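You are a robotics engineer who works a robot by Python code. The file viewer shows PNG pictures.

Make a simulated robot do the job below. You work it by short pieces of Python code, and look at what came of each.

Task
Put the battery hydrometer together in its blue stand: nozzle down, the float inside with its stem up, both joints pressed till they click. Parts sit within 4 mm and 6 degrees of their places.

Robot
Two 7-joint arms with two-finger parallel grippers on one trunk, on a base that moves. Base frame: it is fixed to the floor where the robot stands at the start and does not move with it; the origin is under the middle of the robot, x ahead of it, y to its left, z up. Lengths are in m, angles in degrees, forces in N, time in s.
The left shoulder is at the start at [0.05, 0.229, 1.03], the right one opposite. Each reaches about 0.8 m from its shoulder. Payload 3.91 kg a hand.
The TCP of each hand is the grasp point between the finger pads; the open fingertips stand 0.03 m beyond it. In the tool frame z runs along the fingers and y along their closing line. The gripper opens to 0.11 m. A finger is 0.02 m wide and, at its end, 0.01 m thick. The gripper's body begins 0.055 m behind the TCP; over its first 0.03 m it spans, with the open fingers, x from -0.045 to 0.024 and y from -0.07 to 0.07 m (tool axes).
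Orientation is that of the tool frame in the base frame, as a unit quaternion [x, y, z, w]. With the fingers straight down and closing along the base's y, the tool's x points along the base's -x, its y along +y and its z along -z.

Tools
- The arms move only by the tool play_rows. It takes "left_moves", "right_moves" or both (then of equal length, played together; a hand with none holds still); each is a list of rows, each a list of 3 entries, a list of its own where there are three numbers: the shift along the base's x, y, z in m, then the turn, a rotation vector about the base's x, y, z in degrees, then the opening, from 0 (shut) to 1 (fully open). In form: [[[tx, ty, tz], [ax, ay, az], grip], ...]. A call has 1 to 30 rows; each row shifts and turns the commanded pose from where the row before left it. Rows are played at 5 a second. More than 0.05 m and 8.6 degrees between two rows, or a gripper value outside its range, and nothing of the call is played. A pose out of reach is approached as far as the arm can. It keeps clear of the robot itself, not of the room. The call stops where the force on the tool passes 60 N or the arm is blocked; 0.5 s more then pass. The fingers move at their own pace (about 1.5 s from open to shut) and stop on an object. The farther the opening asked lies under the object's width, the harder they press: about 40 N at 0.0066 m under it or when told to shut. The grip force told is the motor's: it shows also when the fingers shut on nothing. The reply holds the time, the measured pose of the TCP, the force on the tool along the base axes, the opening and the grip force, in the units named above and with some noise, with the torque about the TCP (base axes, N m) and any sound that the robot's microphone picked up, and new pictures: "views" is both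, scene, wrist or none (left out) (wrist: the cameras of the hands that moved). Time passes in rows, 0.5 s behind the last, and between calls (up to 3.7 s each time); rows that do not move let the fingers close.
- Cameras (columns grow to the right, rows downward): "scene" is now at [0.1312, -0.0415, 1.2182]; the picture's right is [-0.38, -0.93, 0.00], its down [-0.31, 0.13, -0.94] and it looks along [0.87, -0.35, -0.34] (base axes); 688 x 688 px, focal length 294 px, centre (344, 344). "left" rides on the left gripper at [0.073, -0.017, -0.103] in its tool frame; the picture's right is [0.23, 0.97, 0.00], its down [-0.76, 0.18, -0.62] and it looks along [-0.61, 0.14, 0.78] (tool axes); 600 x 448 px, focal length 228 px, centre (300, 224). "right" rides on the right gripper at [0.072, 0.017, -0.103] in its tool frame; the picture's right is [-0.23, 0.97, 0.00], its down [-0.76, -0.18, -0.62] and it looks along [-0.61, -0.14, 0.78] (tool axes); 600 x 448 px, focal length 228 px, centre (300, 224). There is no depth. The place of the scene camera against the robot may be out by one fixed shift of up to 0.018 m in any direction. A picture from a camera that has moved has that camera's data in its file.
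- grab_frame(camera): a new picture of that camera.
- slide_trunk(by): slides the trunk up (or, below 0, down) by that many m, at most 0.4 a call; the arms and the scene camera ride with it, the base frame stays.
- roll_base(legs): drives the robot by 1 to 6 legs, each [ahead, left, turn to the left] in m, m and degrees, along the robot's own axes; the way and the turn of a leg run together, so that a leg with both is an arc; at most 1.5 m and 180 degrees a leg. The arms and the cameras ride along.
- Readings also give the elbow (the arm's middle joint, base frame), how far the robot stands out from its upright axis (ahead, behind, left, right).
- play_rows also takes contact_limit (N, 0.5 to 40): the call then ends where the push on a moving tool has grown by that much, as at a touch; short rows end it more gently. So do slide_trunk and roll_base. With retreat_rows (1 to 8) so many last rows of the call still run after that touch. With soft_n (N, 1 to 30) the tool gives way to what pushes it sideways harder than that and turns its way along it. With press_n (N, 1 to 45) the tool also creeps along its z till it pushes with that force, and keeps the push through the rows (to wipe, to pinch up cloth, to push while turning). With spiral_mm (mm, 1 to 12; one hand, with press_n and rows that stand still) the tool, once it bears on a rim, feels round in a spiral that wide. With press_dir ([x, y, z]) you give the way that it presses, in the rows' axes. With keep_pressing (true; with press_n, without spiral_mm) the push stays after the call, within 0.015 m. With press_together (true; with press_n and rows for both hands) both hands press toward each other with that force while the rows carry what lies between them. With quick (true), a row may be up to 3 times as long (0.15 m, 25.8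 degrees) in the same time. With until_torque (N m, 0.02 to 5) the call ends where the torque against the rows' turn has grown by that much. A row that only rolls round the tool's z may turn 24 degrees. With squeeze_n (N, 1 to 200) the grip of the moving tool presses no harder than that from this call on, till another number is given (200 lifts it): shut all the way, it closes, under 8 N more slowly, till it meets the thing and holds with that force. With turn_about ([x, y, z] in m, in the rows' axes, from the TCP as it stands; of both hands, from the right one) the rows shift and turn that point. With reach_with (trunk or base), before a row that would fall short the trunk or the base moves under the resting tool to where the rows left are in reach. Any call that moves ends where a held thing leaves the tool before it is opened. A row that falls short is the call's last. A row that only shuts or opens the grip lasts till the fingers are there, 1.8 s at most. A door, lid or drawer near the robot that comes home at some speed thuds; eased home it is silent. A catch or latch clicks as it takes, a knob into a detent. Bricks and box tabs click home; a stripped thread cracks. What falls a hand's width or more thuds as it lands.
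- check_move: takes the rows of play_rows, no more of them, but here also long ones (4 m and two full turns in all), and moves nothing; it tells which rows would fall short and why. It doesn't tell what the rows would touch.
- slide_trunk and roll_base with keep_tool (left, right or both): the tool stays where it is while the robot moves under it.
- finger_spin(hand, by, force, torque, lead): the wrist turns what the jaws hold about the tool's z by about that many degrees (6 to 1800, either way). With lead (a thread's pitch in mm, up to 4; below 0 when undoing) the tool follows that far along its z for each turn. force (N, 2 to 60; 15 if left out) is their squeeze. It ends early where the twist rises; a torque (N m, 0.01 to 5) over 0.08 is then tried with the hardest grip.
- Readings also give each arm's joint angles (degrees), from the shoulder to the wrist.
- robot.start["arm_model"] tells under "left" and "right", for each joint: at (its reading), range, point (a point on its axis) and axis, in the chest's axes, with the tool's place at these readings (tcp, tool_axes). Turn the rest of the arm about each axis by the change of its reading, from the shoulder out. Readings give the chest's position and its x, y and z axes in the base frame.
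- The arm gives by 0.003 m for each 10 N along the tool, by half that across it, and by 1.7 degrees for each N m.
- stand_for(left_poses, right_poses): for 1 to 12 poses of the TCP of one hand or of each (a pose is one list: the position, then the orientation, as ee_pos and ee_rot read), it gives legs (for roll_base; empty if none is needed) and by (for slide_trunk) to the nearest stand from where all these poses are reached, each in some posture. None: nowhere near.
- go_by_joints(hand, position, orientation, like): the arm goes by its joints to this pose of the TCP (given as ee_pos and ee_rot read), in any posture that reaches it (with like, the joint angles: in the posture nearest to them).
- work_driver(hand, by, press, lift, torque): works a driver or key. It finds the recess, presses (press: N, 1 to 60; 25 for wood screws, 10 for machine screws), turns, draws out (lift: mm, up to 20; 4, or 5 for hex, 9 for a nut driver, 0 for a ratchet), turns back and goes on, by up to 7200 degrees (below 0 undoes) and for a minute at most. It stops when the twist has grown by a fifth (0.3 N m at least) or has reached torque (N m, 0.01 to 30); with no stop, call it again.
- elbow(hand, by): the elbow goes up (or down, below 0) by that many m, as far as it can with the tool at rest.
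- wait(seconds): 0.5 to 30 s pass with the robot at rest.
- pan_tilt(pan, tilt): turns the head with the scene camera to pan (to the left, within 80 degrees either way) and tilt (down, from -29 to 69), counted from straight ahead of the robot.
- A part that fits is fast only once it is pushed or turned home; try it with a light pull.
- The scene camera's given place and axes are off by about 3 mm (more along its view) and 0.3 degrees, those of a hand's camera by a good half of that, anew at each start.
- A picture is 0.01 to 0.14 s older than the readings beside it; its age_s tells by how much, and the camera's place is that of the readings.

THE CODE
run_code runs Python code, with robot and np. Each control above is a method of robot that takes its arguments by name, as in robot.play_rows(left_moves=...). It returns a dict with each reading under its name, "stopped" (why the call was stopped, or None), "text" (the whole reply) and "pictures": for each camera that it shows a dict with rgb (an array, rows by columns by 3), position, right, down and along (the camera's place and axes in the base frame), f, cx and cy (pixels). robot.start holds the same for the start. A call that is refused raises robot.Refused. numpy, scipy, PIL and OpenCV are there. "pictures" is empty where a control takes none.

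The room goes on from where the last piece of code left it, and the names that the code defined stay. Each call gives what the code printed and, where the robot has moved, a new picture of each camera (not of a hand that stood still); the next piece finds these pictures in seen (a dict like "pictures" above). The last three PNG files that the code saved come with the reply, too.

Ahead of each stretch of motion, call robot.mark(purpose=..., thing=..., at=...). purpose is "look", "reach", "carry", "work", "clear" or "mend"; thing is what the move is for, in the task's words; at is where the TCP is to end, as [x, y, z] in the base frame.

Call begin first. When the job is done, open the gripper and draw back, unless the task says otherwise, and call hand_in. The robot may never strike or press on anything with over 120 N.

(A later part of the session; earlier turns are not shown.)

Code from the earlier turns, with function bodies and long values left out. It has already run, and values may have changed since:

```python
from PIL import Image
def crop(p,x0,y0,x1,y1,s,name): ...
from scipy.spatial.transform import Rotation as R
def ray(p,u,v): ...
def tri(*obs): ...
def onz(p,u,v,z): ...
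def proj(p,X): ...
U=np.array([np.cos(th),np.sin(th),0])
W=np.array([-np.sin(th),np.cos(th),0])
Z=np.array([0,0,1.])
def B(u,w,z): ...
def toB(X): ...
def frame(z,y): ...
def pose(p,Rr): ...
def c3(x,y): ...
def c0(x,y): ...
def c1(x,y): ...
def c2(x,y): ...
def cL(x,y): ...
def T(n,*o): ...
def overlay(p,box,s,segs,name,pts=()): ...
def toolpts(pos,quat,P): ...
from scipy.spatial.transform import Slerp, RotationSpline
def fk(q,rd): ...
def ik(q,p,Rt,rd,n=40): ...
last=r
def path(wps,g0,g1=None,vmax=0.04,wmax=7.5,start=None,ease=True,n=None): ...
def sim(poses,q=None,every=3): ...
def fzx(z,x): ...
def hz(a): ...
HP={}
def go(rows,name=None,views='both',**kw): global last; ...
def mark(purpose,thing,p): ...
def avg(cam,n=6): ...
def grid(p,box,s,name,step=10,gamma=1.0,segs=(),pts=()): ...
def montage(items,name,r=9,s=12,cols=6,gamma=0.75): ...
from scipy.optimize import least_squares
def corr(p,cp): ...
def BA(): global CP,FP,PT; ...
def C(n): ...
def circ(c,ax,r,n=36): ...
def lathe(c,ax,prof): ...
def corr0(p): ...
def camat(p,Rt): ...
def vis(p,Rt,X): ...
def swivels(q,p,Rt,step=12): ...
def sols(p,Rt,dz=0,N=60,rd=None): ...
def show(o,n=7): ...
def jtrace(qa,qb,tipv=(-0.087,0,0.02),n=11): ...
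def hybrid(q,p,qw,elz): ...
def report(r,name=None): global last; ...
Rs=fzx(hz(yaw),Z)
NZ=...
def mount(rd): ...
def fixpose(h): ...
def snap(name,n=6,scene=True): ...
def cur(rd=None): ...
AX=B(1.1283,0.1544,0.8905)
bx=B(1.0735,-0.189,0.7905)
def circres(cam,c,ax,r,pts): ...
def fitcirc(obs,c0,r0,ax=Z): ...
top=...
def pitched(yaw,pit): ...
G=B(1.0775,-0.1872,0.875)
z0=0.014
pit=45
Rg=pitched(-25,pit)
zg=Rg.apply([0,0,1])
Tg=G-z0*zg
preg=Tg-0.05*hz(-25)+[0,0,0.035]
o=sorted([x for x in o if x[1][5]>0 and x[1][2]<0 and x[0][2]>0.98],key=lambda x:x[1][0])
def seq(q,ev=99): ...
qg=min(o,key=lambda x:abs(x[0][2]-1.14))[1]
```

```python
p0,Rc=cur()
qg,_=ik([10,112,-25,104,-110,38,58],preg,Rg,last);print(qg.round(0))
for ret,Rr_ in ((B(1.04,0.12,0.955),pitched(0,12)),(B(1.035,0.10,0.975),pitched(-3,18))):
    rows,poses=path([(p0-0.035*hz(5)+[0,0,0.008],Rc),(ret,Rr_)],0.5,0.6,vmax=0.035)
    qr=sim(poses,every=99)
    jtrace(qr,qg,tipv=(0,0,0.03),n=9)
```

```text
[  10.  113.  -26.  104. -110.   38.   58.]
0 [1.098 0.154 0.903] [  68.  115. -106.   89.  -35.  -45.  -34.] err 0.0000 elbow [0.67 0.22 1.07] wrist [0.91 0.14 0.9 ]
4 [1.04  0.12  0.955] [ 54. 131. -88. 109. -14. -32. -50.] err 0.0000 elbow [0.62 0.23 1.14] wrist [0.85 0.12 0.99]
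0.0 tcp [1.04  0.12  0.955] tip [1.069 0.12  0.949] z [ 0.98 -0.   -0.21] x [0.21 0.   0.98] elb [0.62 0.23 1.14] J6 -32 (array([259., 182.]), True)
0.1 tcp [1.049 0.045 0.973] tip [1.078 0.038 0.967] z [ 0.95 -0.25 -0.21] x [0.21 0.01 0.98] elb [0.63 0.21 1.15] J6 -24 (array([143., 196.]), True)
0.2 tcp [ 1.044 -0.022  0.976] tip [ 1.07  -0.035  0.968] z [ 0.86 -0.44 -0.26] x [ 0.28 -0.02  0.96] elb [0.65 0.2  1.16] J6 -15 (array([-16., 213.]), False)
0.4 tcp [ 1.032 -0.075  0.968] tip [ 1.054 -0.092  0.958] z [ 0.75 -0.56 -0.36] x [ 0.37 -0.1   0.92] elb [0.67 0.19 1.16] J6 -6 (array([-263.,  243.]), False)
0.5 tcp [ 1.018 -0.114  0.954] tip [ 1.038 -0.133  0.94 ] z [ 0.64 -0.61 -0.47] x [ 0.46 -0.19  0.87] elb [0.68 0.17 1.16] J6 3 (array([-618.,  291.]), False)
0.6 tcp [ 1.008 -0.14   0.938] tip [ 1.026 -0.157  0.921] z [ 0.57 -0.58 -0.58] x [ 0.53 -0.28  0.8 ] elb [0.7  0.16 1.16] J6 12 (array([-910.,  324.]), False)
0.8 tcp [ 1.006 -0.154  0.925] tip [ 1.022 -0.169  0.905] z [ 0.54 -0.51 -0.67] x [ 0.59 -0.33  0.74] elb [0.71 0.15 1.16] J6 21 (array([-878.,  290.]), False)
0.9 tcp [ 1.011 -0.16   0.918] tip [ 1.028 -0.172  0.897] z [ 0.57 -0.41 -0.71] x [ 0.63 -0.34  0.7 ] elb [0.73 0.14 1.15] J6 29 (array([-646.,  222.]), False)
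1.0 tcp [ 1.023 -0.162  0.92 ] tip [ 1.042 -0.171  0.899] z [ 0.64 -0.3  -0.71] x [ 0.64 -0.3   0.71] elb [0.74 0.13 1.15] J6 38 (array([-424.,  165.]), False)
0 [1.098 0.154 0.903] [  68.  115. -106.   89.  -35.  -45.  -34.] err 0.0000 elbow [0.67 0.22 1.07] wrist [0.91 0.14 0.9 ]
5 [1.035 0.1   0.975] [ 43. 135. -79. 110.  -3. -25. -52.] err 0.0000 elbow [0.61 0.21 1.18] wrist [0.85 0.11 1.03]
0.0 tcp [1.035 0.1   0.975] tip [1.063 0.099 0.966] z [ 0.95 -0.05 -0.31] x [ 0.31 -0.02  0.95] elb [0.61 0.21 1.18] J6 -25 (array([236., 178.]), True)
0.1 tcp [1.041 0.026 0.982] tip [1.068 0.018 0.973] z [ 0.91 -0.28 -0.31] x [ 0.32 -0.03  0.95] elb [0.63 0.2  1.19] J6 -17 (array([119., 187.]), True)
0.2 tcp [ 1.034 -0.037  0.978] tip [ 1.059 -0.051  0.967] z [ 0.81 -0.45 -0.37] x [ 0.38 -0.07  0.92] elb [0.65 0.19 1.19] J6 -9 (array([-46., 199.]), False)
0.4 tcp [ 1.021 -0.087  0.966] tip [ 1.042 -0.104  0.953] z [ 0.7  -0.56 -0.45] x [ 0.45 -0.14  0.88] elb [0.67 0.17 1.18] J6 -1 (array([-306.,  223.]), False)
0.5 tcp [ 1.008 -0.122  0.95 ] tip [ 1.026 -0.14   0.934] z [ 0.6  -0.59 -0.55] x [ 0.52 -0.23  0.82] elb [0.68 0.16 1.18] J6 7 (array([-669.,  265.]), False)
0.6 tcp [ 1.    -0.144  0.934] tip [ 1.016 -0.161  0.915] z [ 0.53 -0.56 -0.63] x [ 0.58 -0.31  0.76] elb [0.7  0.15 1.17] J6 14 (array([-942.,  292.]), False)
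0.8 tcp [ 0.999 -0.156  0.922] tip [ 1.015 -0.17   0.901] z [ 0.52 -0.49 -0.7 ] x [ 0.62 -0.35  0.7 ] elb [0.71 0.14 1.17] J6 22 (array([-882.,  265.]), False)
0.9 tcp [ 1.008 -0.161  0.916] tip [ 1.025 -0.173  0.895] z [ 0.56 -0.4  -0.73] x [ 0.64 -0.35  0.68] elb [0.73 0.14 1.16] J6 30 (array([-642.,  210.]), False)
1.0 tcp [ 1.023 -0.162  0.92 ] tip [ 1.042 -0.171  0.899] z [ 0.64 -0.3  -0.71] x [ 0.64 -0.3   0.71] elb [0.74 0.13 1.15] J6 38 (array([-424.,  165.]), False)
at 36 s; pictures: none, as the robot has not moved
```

```python
p0,Rc=cur();Rc=Rs
ret=B(1.04,0.12,0.958);Rr_=pitched(0,13)
rows,poses=path([(p0-0.035*hz(5)+[0,0,0.008],Rc),(ret,Rr_)],0.5,0.55,vmax=0.03,start=(p0,Rc))
rows=[[[0,0,0.005],[0,0,0],0.0],[[0,0,0],[0,0,0],0.5]]+rows
mark('clear','nozzle',ret)
r=go(rows,'c0');C0=snap('c0',n=8)
sg=lathe(AX-[0,0,0.075],Z,NZ[2:])+lathe(AX,Z,[(0,0.021)])
grid(C('c0'),(220,140,320,220),11,'a.png',gamma=0.7,segs=sg)
preg=Tg-0.06*hz(-25)+[0,0,0.045]
qg,_=ik([10,113,-26,104,-110,38,58],preg,Rg,last);print(qg.round(0))
jtrace(np.array(last['left_joint angles']),qg,tipv=(0,0,0.03),n=9)
```

```text
stopped: None | t 38.3 | tcp [1.0394 0.1176 0.96  ] z [ 0.976  0.    -0.219] x [0.219 0.007 0.976]
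  F [ 0.3  0.7 -0.5] T [-0.05  0.    0.  ] grip 0.0605 0.0 q [51.1, 131.6, -85.6, 109.3, -11.8, -32.2, -49.0] elbow [0.621 0.224 1.152] chest z 1.032
  >> left joints allow a turn about the tool's z of: [210.0, -350.0]
[  13.  116.  -28.  107. -109.   38.   59.]
0.0 tcp [1.041 0.116 0.959] tip [1.07  0.116 0.953] z [ 0.98 -0.   -0.22] x [0.22 0.01 0.98] elb [0.62 0.22 1.15] J6 -32 (array([254., 183.]), True)
0.1 tcp [1.048 0.042 0.975] tip [1.076 0.035 0.969] z [ 0.94 -0.24 -0.22] x [0.23 0.02 0.97] elb [0.63 0.21 1.16] J6 -23 (array([139., 193.]), True)
0.2 tcp [ 1.041 -0.023  0.978] tip [ 1.067 -0.036  0.97 ] z [ 0.86 -0.44 -0.27] x [ 0.3  -0.01  0.95] elb [0.65 0.2  1.17] J6 -15 (array([-20., 203.]), False)
0.4 tcp [ 1.028 -0.075  0.97 ] tip [ 1.05  -0.092  0.959] z [ 0.74 -0.56 -0.37] x [ 0.39 -0.08  0.92] elb [0.66 0.19 1.17] J6 -6 (array([-266.,  223.]), False)
0.5 tcp [ 1.013 -0.112  0.957] tip [ 1.032 -0.131  0.943] z [ 0.64 -0.6  -0.48] x [ 0.48 -0.17  0.86] elb [0.68 0.18 1.17] J6 3 (array([-615.,  257.]), False)
0.6 tcp [ 1.002 -0.136  0.943] tip [ 1.019 -0.154  0.925] z [ 0.57 -0.58 -0.59] x [ 0.55 -0.26  0.79] elb [0.69 0.16 1.17] J6 11 (array([-881.,  275.]), False)
0.8 tcp [ 0.998 -0.149  0.931] tip [ 1.014 -0.164  0.911] z [ 0.54 -0.51 -0.67] x [ 0.6  -0.32  0.73] elb [0.71 0.15 1.17] J6 20 (array([-815.,  243.]), False)
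0.9 tcp [ 1.003 -0.155  0.926] tip [ 1.02  -0.168  0.905] z [ 0.57 -0.41 -0.71] x [ 0.63 -0.34  0.7 ] elb [0.72 0.14 1.16] J6 29 (array([-571.,  191.]), False)
1.0 tcp [ 1.014 -0.158  0.93 ] tip [ 1.033 -0.167  0.909] z [ 0.64 -0.3  -0.71] x [ 0.64 -0.3   0.71] elb [0.73 0.13 1.16] J6 38 (array([-354.,  153.]), False)
at 38 s; pictures: scene, left, a.png
```

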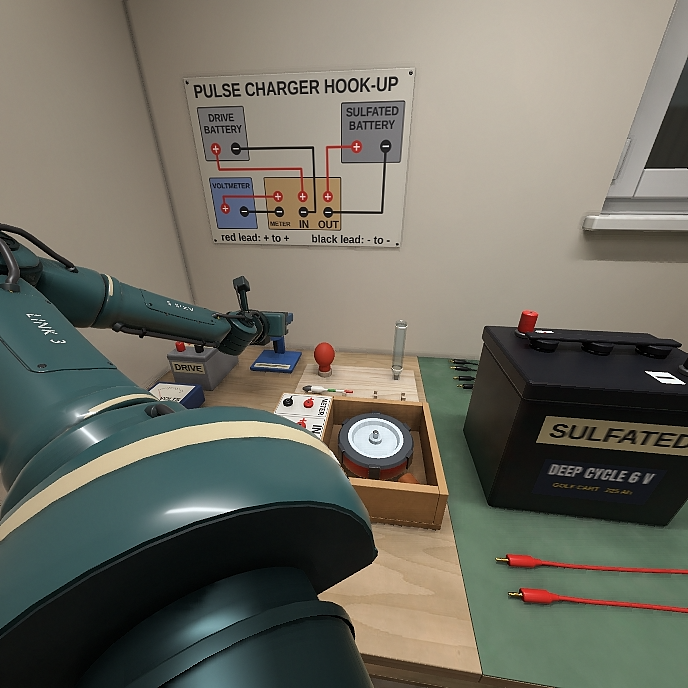

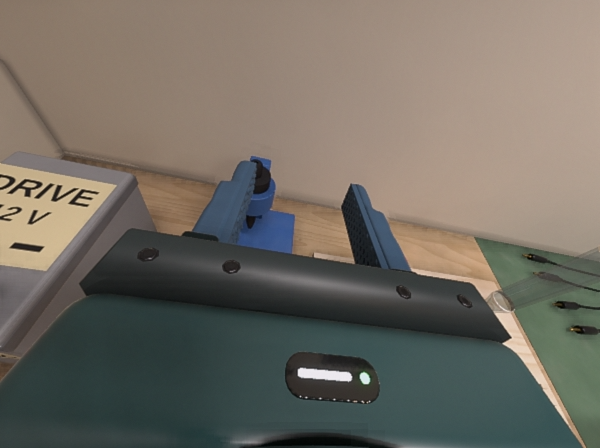

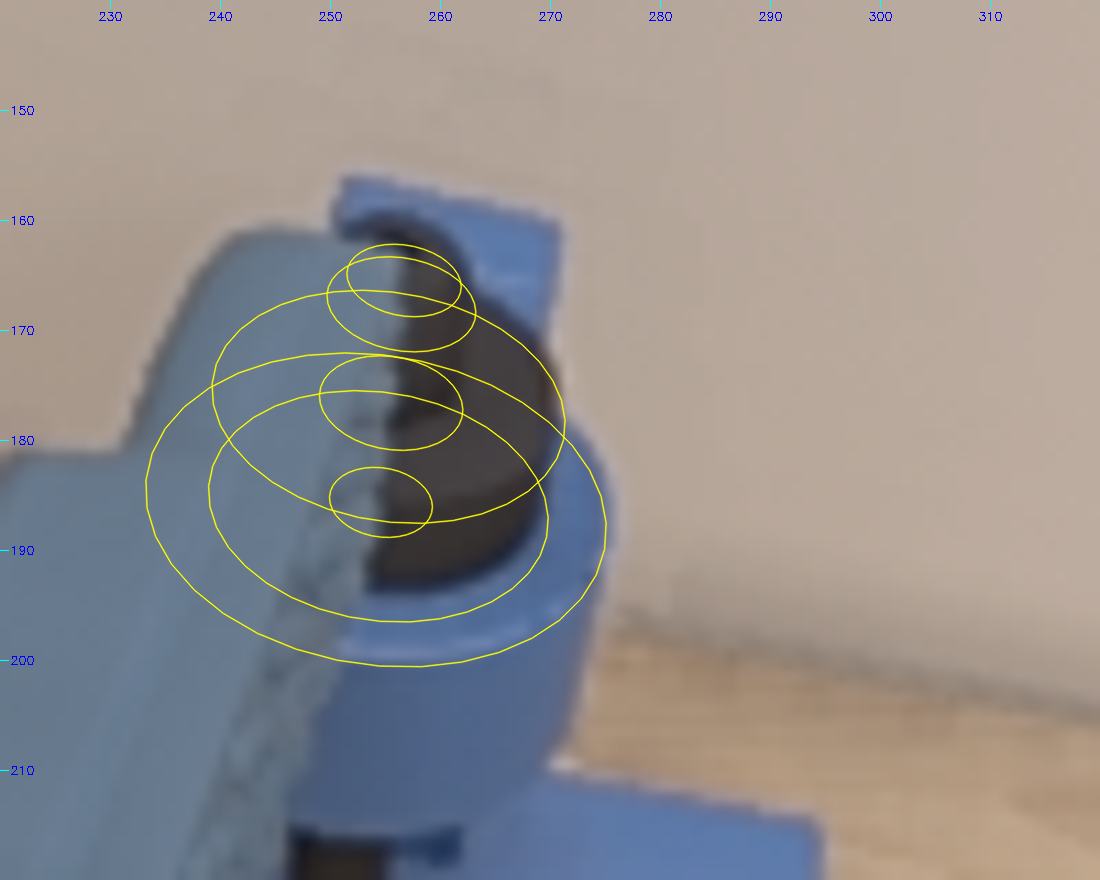

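```python
mark('reach','glass barrel',Tg)
r=robot.go_by_joints(hand='left',position=preg.tolist(),orientation=Rg.as_quat().tolist(),like=[float(a) for a in qg])
report(r,'c1');C1=snap('c1',n=8);print(toB(C1['tcp']),toB(fk(last['left_joint angles'],last)[0]),toB(preg))
bx=B(1.0775,-0.1872,0.7905)
BAR=[(0.0,0.009),(0.015,0.009),(0.032,0.0137),(0.152,0.0137),(0.160,0.014)]
grid(C('c1'),(220,20,420,250),4.5,'a.png',step=20,gamma=0.8,segs=lathe(bx,Z,BAR))
grid(C('c1_s'),(250,305,300,375),12,'b.png',gamma=0.8);
```

```text
stopped: None | t 41.0 | tcp [ 1.0131 -0.1567  0.93  ] z [ 0.638 -0.299 -0.709] x [ 0.644 -0.298  0.705]
  F [0.3 0.  0. ] T [ 0.01 -0.04  0.01] grip 0.0605 0.0 q [14.1, 114.3, -28.4, 106.9, -109.2, 39.1, 58.1] elbow [0.731 0.139 1.154] chest z 1.033
[ 1.0131 -0.1567  0.93  ] [ 1.0135 -0.1574  0.9304] [ 1.0141 -0.1577  0.9299]
at 41 s; pictures: scene, left, a.png, b.png
```

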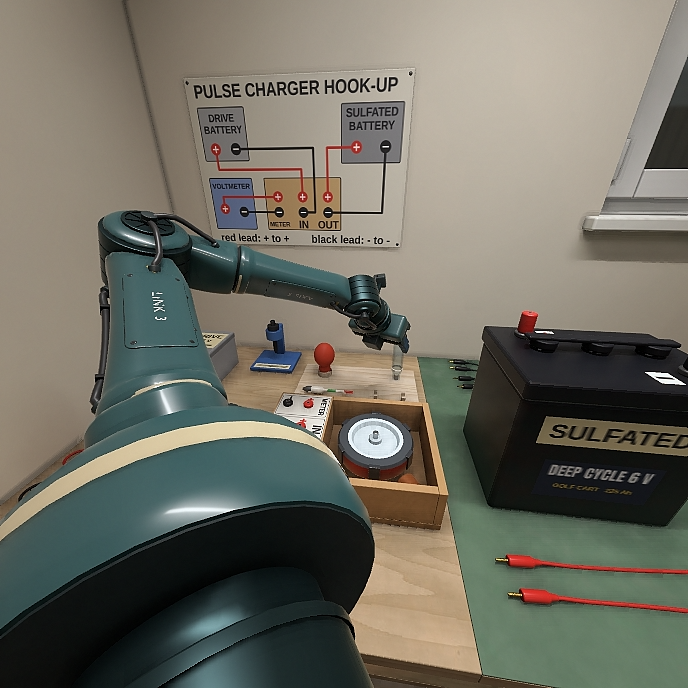

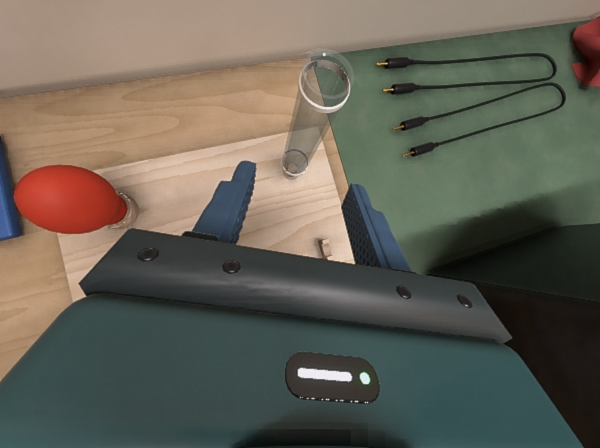

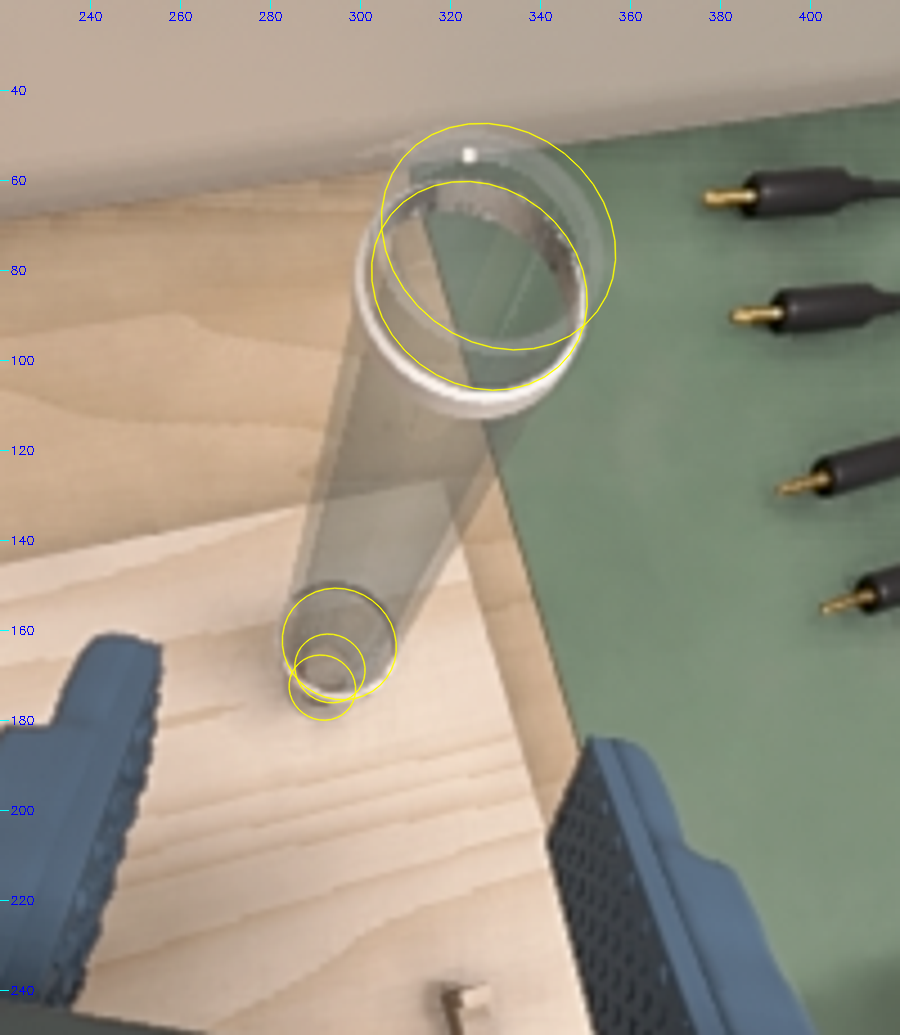

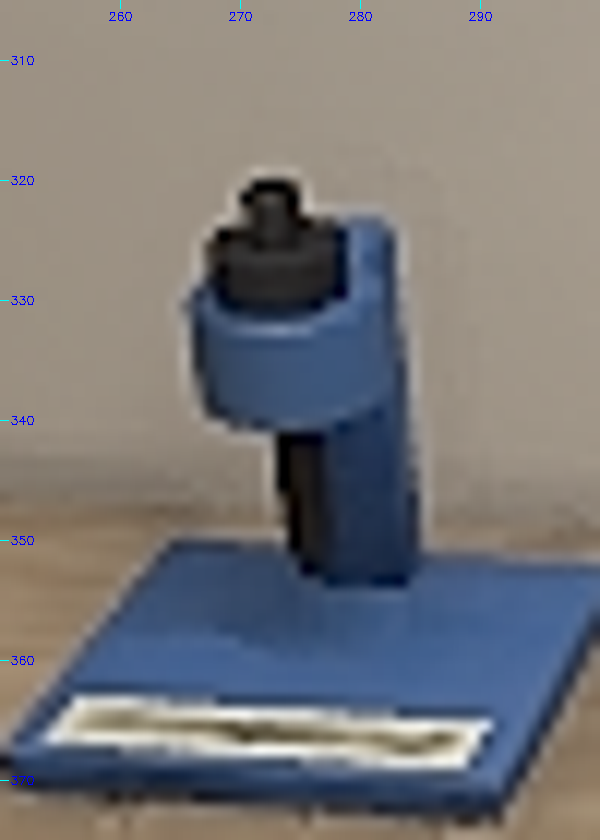

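```python
G=B(1.0771,-0.1869,0.875);Tg=G-z0*zg
rows,poses=path([(Tg,Rg)],0.55,0.42,vmax=0.025,start=(preg*0.5+C1['tcp']*0.5,Rg))
rows+=[[[0,0,0],[0,0,0],0.0]]
r=go(rows,'c2',squeeze_n=38);C2=snap('c2',n=8);print(toB(C2['tcp']),toB(fk(last['left_joint angles'],last)[0]),toB(Tg))
grid(C('c2'),(230,40,420,260),5,'a.png',step=20,gamma=0.8,segs=lathe(bx,Z,BAR));
```

```text
stopped: None | t 43.3 | tcp [ 1.0686 -0.1825  0.8845] z [ 0.642 -0.298 -0.706] x [ 0.638 -0.301  0.708]
  F [ 0.  -0.6  0.4] T [ 0.04 -0.02  0.  ] grip 0.0259 40.3 q [-15.7, 100.3, 3.4, 91.9, -114.5, 42.4, 50.6] elbow [0.774 0.109 1.081] chest z 1.0329
  >> left joints allow a turn about the tool's z of: [310.0, -120.0]
[ 1.0686 -0.1825  0.8845] [ 1.069  -0.1829  0.8853] [ 1.0681 -0.1827  0.8849]
at 43 s; pictures: scene, left, a.png
```

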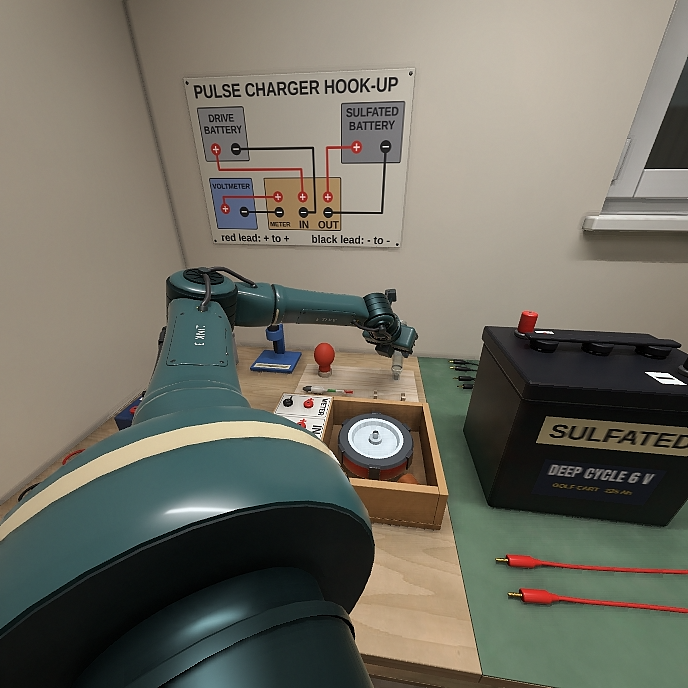

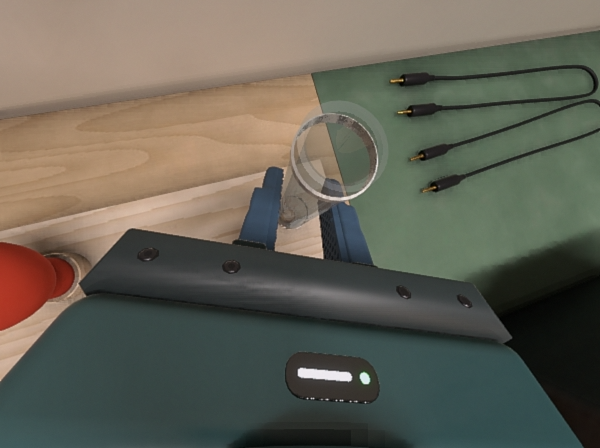

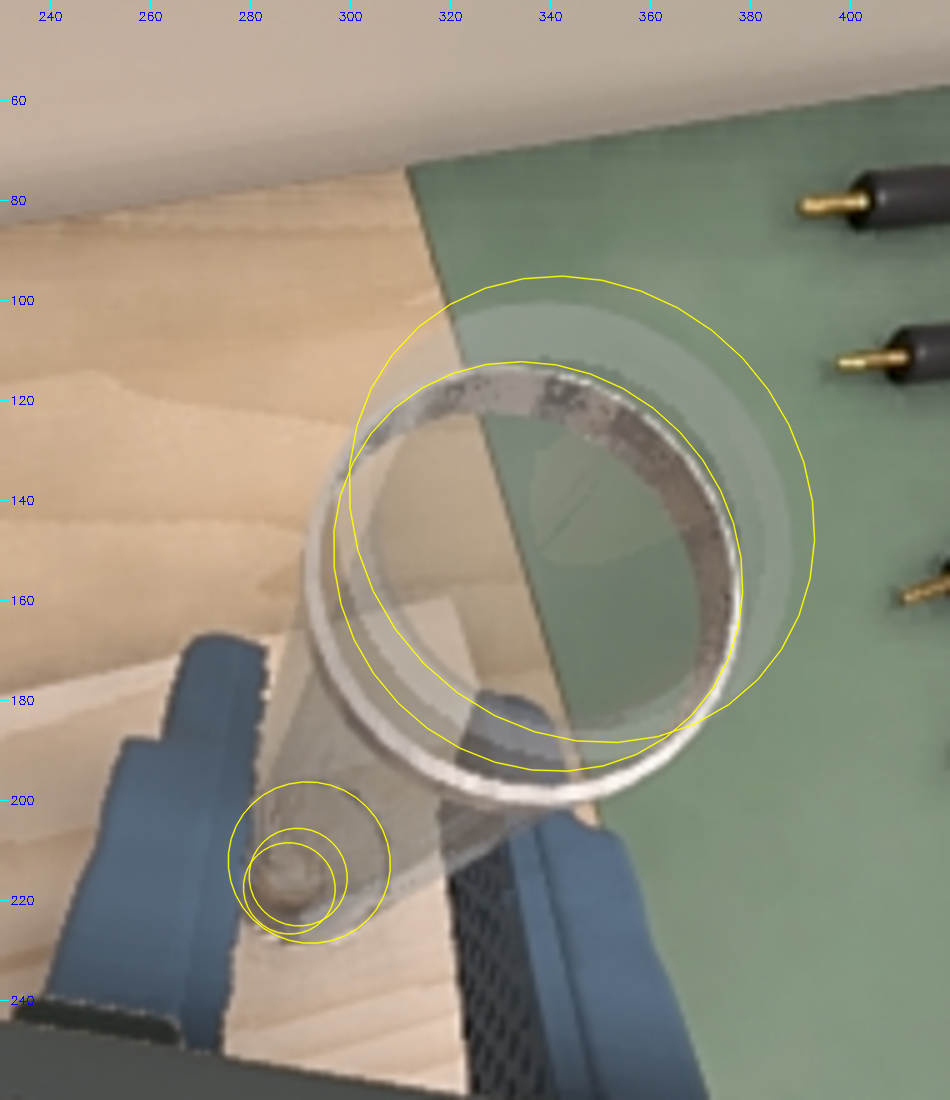

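```python
tp=fitcirc({'c2':[(292.8,152),(300,180),(320,195.8),(342,199),(365,189.5),(377,165),(372,135),(355,118),(330,113.5),(305,127)],'c1':[(299.8,80),(304,95),(315,105),(328,108.5),(343,102),(349.5,88)]},top[:3],0.0137)
bT=C2['rot'].inv().apply(bx-C2['tcp']);aT=C2['rot'].inv().apply(Z);print(bT,aT)
Rp=R.from_rotvec([0,0,np.radians(25)])*Rg
Tp=AX+[0,0,0.012]-Rp.apply(bT)      # seated
Tabove=Tp+[0,0,0.0135+0.012]
print(toB(Tp))
rows,poses=path([(Tg+[0,0,0.022],Rg),(Tg+B(0.0,0.01,0.075),Rg),(Tg+B(0.018,0.16,0.15),pitched(-12,45)),(Tabove+[0,0,0.012]-0.03*W,pitched(-2,45)),(Tabove,Rp)],0,vmax=0.035,start=(Tg,Rg))
rows=[[[0,0,0.004],[0,0,0],0]]+rows;rows[1][0][2]-=0.004
for (p,Rt),rw in zip(poses,rows[1:]):print(toB(p+Rt.apply(bT)).round(3),end=' ')
print(robot.check_move(left_moves=rows)['text'])
mark('carry','glass barrel',Tp)
r=go(rows,'c3');C3=snap('c3',n=8);print(toB(C3['tcp']),toB(fk(last['left_joint angles'],last)[0]),toB(Tabove))
sgb=[(s,(0,255,0)) for s in lathe(C3['tcp']+C3['rot'].apply(bT),C3['rot'].apply(aT),[(0,0.009),(0,0.0062)])]
sgn=lathe(AX-[0,0,0.075],Z,NZ[4:])
Image.fromarray(np.hstack([grid(C('c3'),(260,180,320,250),12,None,gamma=0.7),grid(C('c3'),(260,180,320,250),12,None,gamma=0.7,segs=sgb+sgn)])).save('a.png')
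Image.fromarray(np.hstack([grid(C('c3_s'),(255,295,295,345),16,None,gamma=0.8),grid(C('c3_s'),(255,295,295,345),16,None,gamma=0.8,segs=sgb+sgn)])).save('b.png')
```

```text
[ 1.0761 -0.1855  0.9441] r 0.0140 rms 0.98
[-0.0594  0.0008  0.0735] [ 0.7082 -0.0033 -0.706 ]
[1.1184 0.1552 0.9965]
[ 1.077 -0.188  0.802] [ 1.077 -0.187  0.827] [ 1.077 -0.18   0.86 ] [ 1.078 -0.167  0.882] [ 1.08  -0.142  0.902] [ 1.084 -0.11   0.92 ] [ 1.089 -0.074  0.933] [ 1.094 -0.04   0.94 ] [ 1.099 -0.008  0.941] [1.107 0.024 0.941] [1.117 0.056 0.941] [1.125 0.089 0.94 ] [1.128 0.121 0.94 ] [1.128 0.144 0.933] [1.128 0.154 0.928] every row is in reach
stopped: None | t 46.9 | tcp [1.1177 0.1563 1.0221] z [ 0.706  0.    -0.708] x [0.708 0.003 0.706]
  F [-0.5  0.1 -0.7] T [-0.    0.01  0.02] grip 0.0259 40.3 q [46.5, 116.9, -52.9, 66.2, -82.1, 50.5, 14.5] elbow [0.687 0.193 1.126] chest z 1.0317
  >> left joints allow a turn about the tool's z of: [180.0, -160.0]
[1.1177 0.1563 1.0221] [1.1178 0.1553 1.0222] [1.1184 0.1552 1.022 ]
at 47 s; pictures: scene, left, a.png, b.png
```

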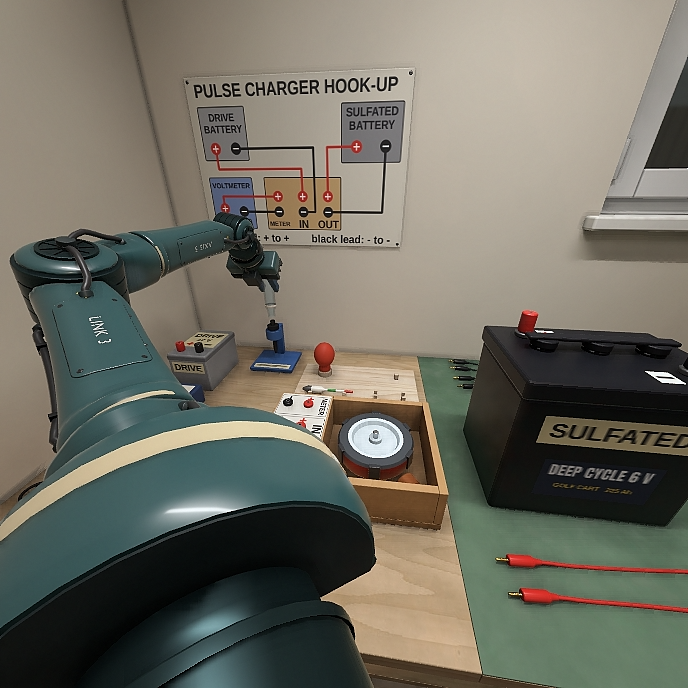

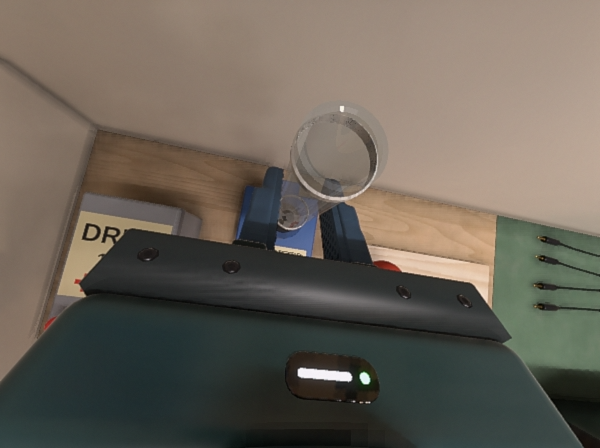

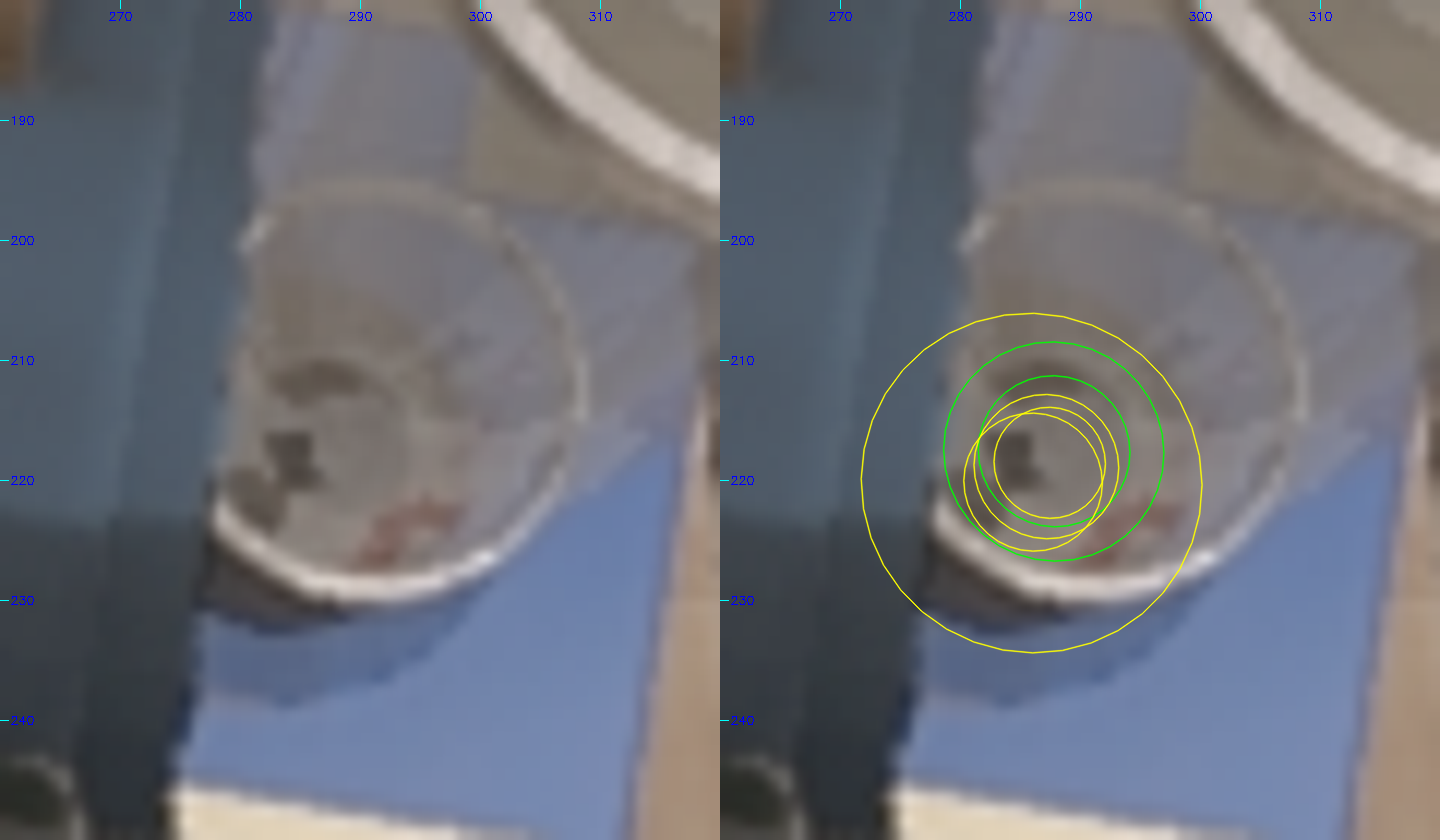

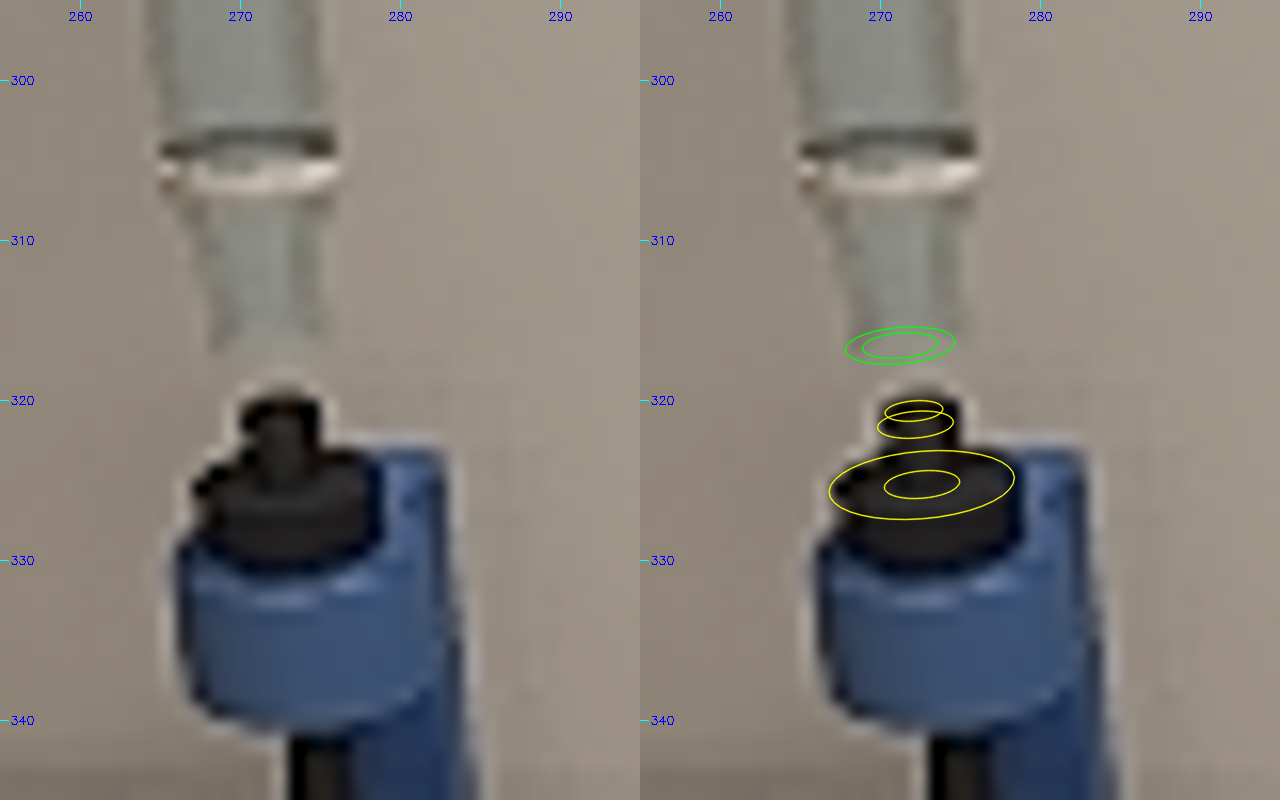

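```python
C3=snap('c3',n=20)
def enh(p,box,s,lo_,hi_,segs=(),step=5,pts=()):
    q=dict(p);q['rgb']=(np.clip((p['rgb'].astype(float)-lo_)/(hi_-lo_),0,1)*255).astype(np.uint8)
    return grid(q,box,s,None,step=step,segs=segs,pts=pts)
sgb=[(s,(0,255,0)) for s in lathe(C3['tcp']+C3['rot'].apply(bT),C3['rot'].apply(aT),[(0,0.009),(0.032,0.0137)])]
sgn=lathe(AX,Z,[(0,0.0155),(0.012,0.0155),(0.0255,0.002),(0,0.0215),(-0.025,0.0215)])
Image.fromarray(np.vstack([np.hstack([enh(C('c3'),(268,190,318,245),13,30,160),enh(C('c3'),(268,190,318,245),13,30,160,segs=sgb+sgn)]),
 np.hstack([enh(C('c2'),(268,190,318,245),13,60,220),enh(C('c2'),(268,190,318,245),13,60,220,segs=lathe(bx,Z,[(0,0.009),(0.015,0.0055),(0.032,0.0137)]))])])).save('a.png')
g=HP['c3_s']['rgb'].astype(float).mean(2)
np.set_printoptions(linewidth=200)
print(np.arange(262,283))
for y in range(296,332,2):print(y,g[y,262:283].round().astype(int))
```

```text
[262 263 264 265 266 267 268 269 270 271 272 273 274 275 276 277 278 279 280 281 282]
296 [116 121  95 101 113 116 115 117 118 123 112 107  96 131 127 128 128 129 130 129 130]
298 [116 120  96  95 112 113 114 118 118 122 114 102 100 129 125 126 128 128 129 130 130]
300 [115 116 111  91 106 112 115 115 116 119 115 104 101 111 129 127 127 128 127 129 130]
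302 [116 117 114  99 107 120 125 117 117 118 117 108 115 114 130 128 128 128 129 130 129]
304 [115 115 123  46  49  66  79  99 103 103  98  88  48  54 130 125 128 126 128 128 129]
306 [116 116 119  79 103 140 147 157 165 175 157 163 162 129 120 126 126 127 127 129 130]
308 [116 115 116 122  94  86 115 111 113 116 120 106 100 107 127 126 127 127 128 129 128]
310 [116 116 116 117 125  99  97 115 117 120 123 100 106 131 127 126 126 127 128 128 129]
312 [117 117 118 117 122 110 105 109 114 115 121 103 107 130 127 126 126 127 127 128 128]
314 [117 117 117 117 120 124 103 100 113 115 116 109 108 115 128 125 125 126 126 127 127]
316 [116 116 117 117 116 122  96 111 120 121 125 126 122 117 126 123 124 126 127 126 126]
318 [115 115 115 116 116 118 116 117 122 128 133 134 128 123 122 123 123 122 123 124 123]
320 [114 114 112 112 113 113 115 133  36   0   9   3   0 147 120 119 119 121 120 122 121]
322 [113 112 112 111 111 111 115 146  58  15  24  24   2 126 129 146 140 135 138 137 131]
324 [111 111 110 111 119 100   0   9  10  10  23  19  10  23  28  22  12  95  84  71  65]
326 [111 110 110 111 130  46  15  27  28  32  29  30  31  26  23  16  10  92  51  53  38]
328 [111 111 112 126  82  14   8  17  19  19  20  21  20  19  18  16   7  74  78  71  39]
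330 [113 112 120  97  29  45  46  26   7  10  11  12   8  23  36  69  65  63  59  72  43]
at 47 s; pictures: a.png
```

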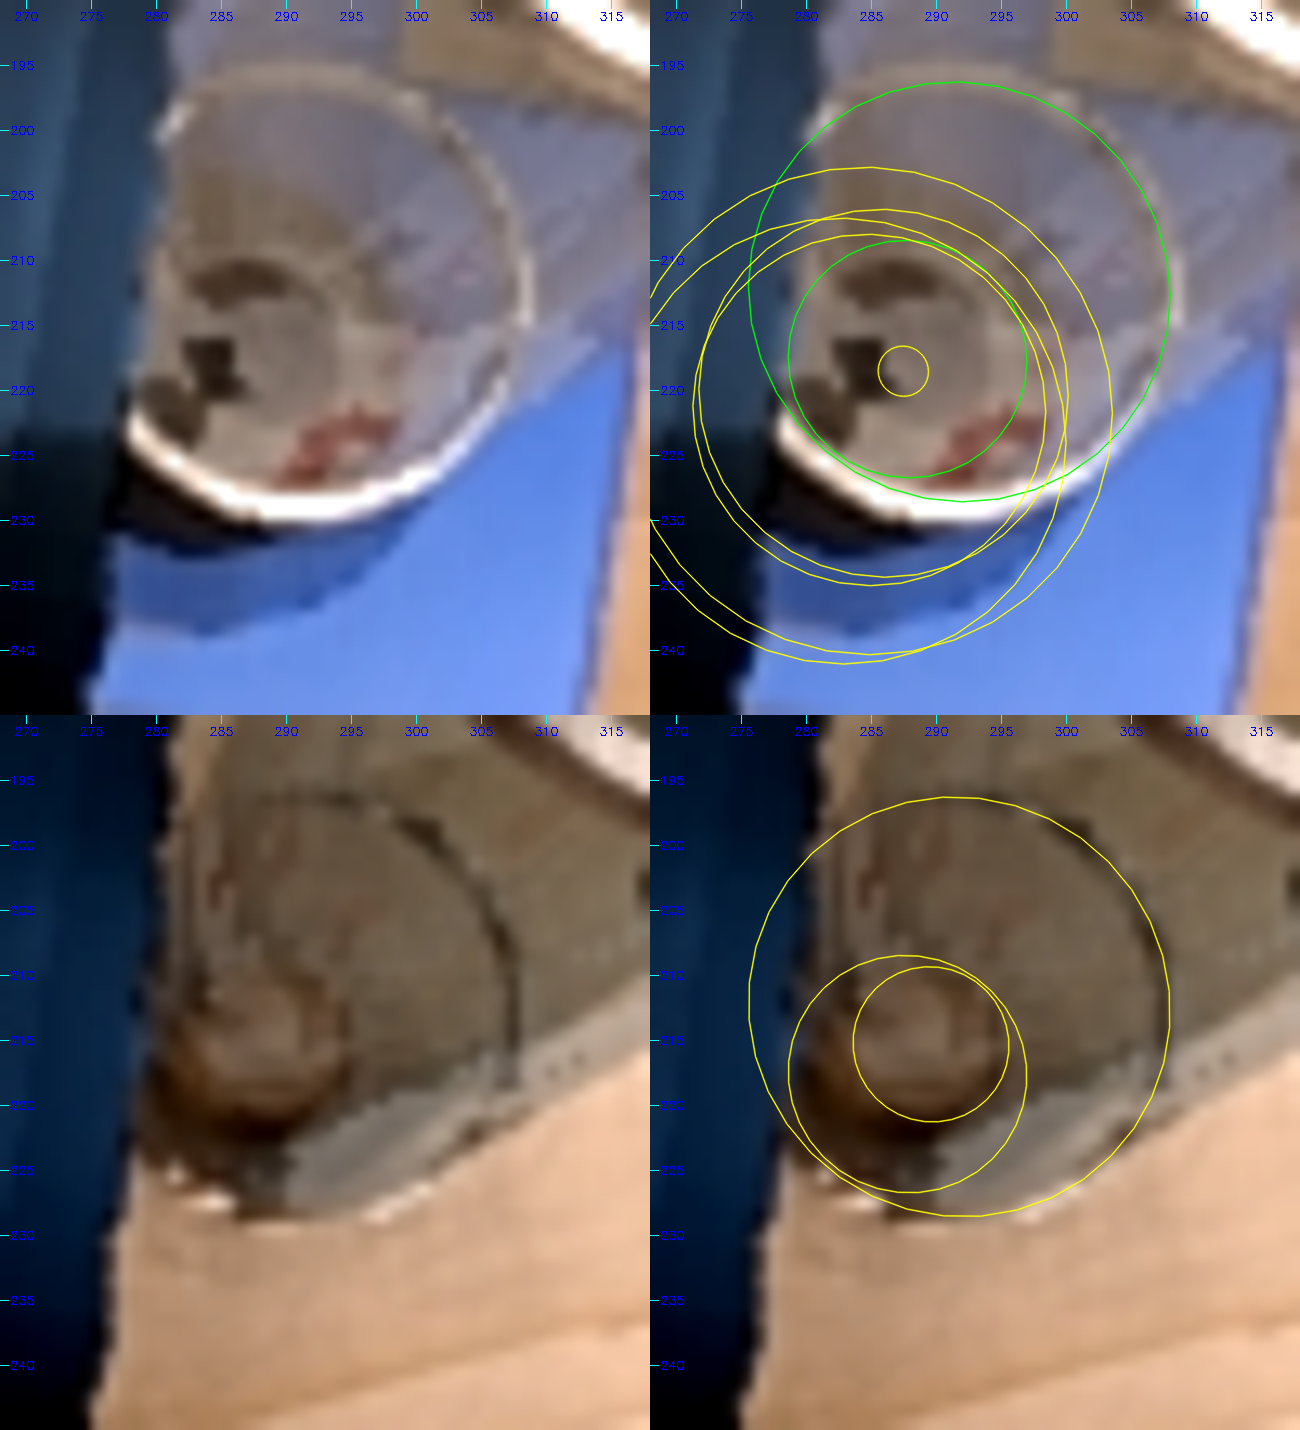

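```python
cam=C('c3')
def fitxy(cam,items,c0):
    f=lambda x:np.concatenate([circres(cam,np.r_[x,z],Z,r_,p) for z,r_,p in items])
    s=least_squares(f,c0[:2],x_scale=1e-3);return np.r_[s.x,0],np.sqrt(np.mean(s.fun**2))
col=[(277,230.5),(280,232),(283.5,232.7),(288,232),(292,230.8)];rg=[(277,238.2),(283,238.8),(288,238),(292,236.5),(296,234),(299,231)]
for it in ([(0.8905,0.0157,col)],[(0.878,0.0213,rg)],[(0.8905,0.0157,col),(0.878,0.0213,rg)]):
    x,e=fitxy(cam,it,AX);print('nozzle',toB(x),e)
bb=C3['tcp']+C3['rot'].apply(bT)
xl,e=fitxy(cam,[(bb[2]+0.032,0.014,[(280.5,200),(290,195.7),(299.5,197.3),(306,204),(308.5,213),(305.5,221),(300.5,226),(292,228.7),(283,226.5),(278.5,222.7)])],bb);print('low ring',toB(xl),e)
xt,e=fitxy(cam,[(bb[2]+0.1535,0.014,[(292.8,152),(300,180),(320,195.8),(342,199),(365,189.5),(377,165),(372,135),(355,118),(330,113.5),(305,127)])],bb);print('top ring',toB(xt),e)
print('bottom',toB(xl+(xl-xt)*0.032/0.1215),'model',toB(bb))
```

```text
nozzle [1.131  0.1553 0.    ] 0.1622343555032126
nozzle [1.1301 0.155  0.    ] 0.35744766786406235
nozzle [1.1306 0.1549 0.    ] 0.44160626069961734
low ring [1.1278 0.1556 0.    ] 0.2952202281208065
top ring [1.126  0.1569 0.    ] 1.1728077165476904
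bottom [1.1283 0.1552 0.    ] model [1.1275 0.1553 0.9281]
at 47 s; pictures: none, as the robot has not moved
```

```python
def about(shift,rv,piv):
    """row that shifts and turns about a point piv (from the TCP)"""
    Rr_=R.from_rotvec(np.radians(rv));return [(np.array(shift)+piv-Rr_.apply(piv)).tolist(),list(map(float,rv)),0.0]
piv=Rp.apply(bT)
rows=[about(B(0.0011,-0.0001,-0.003),0.5*W+0.25*U,piv)]*2+[[[0,0,-0.002],[0,0,0],0]]*11
mark('work','barrel onto the nozzle',Tp+B(0.004,-0.001,0))
r=go(rows,'c4',contact_limit=7);C4=snap('c4',n=8);print(toB(C4['tcp']),toB(fk(last['left_joint angles'],last)[0]),'bottom',toB(C4['tcp']+C4['rot'].apply(bT)))
Image.fromarray(np.hstack([enh(C('c4'),(268,190,318,245),13,30,160),grid(C('c4_s'),(250,290,305,345),13,None,gamma=0.8)])).save('a.png')
```

```text
stopped: None | t 49.9 | tcp [1.1212 0.1534 0.9981] z [ 0.7    0.011 -0.714] x [ 0.714 -0.007  0.7  ]
  F [ 0.6 -0.3  4.2] T [-0.04 -0.09 -0.01] grip 0.0259 39.8 q [46.4, 115.8, -56.3, 66.7, -82.6, 47.6, 15.5] elbow [0.693 0.193 1.121] chest z 1.0318
  >> left joints allow a turn about the tool's z of: [180.0, -160.0]
  >> heard: snap
[1.1212 0.1534 0.9981] [1.1215 0.1536 0.9977] bottom [1.1302 0.1538 0.904 ]
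at 50 s; pictures: scene, left, a.png
```

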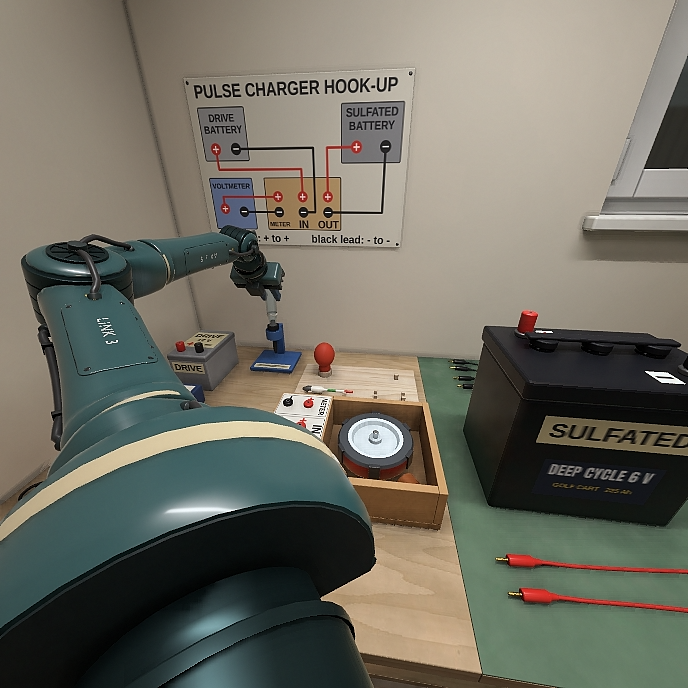

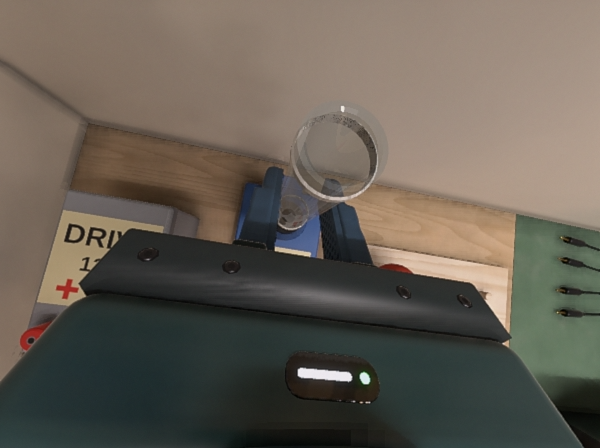

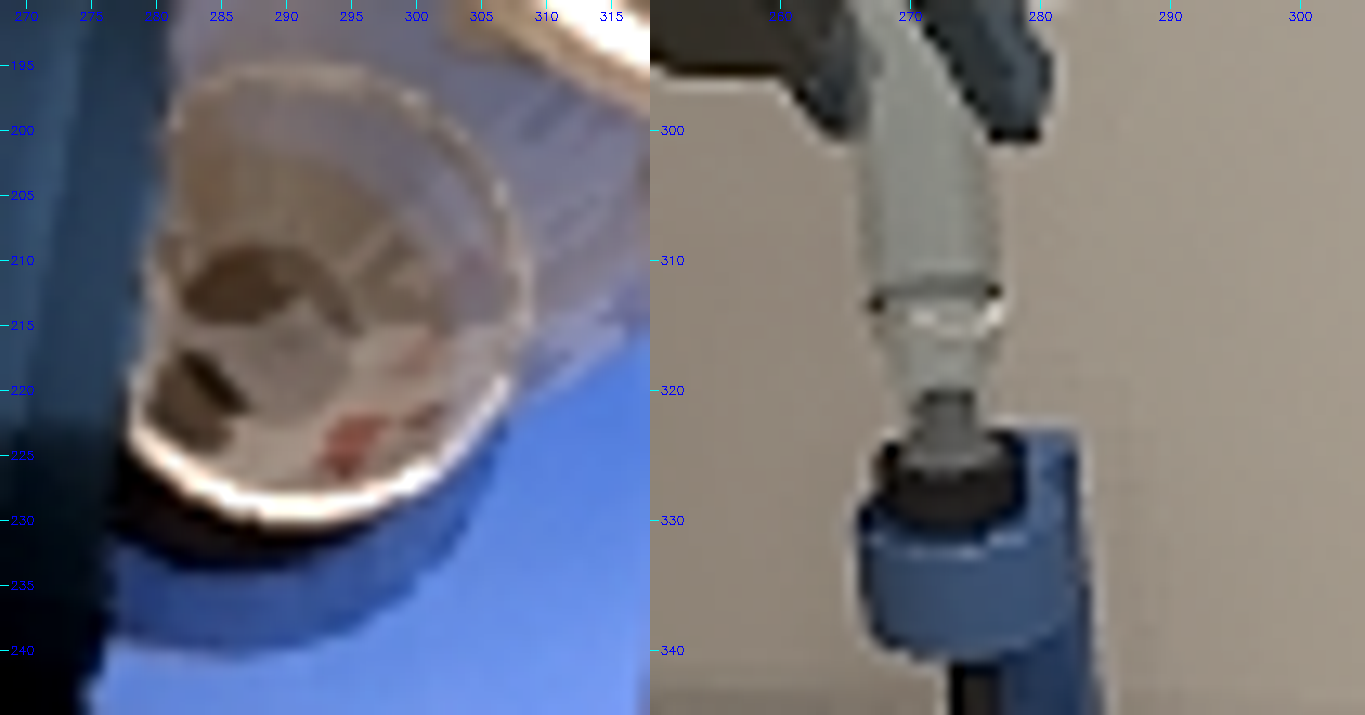

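```python
r=go([[[0,0,-0.001],[0,0,0],0]]*5,'c5',contact_limit=10);print(toB(fk(last['left_joint angles'],last)[0]))
zc=fk(last['left_joint angles'],last)[0][2]
r=go([[[0,0,0.003],[0,0,0],0]]*5,'c6');C6=snap('c6',n=8);print(toB(fk(last['left_joint angles'],last)[0]))
Image.fromarray(np.hstack([enh(C('c6'),(268,190,318,245),10,30,160),grid(C('c4_s'),(252,290,297,345),10,None,gamma=0.8),grid(C('c6_s'),(252,290,297,345),10,None,gamma=0.8)])).save('a.png')
```

```text
stopped: None | t 51.1 | tcp [1.1205 0.1547 0.998 ] z [ 0.703  0.008 -0.711] x [ 0.711 -0.002  0.703]
  F [-1.8 -0.6 10.8] T [-0.15 -0.1  -0.02] grip 0.0259 39.6 q [46.7, 115.9, -56.9, 66.8, -82.3, 47.0, 15.5] elbow [0.692 0.189 1.121] chest z 1.0322
  >> left joints allow a turn about the tool's z of: [180.0, -160.0]
[1.1218 0.155  0.9979]
stopped: None | t 52.4 | tcp [1.1216 0.155  1.0047] z [ 0.694  0.012 -0.72 ] x [ 0.72  -0.008  0.694]
  F [-1.   0.5 -0.7] T [-0.02 -0.02  0.02] grip 0.0259 40.3 q [45.5, 115.7, -54.2, 65.8, -82.4, 49.3, 14.8] elbow [0.695 0.191 1.124] chest z 1.031
  >> left joints allow a turn about the tool's z of: [180.0, -160.0]
[1.1216 0.1534 1.0043]
at 52 s; pictures: scene, left, a.png
```

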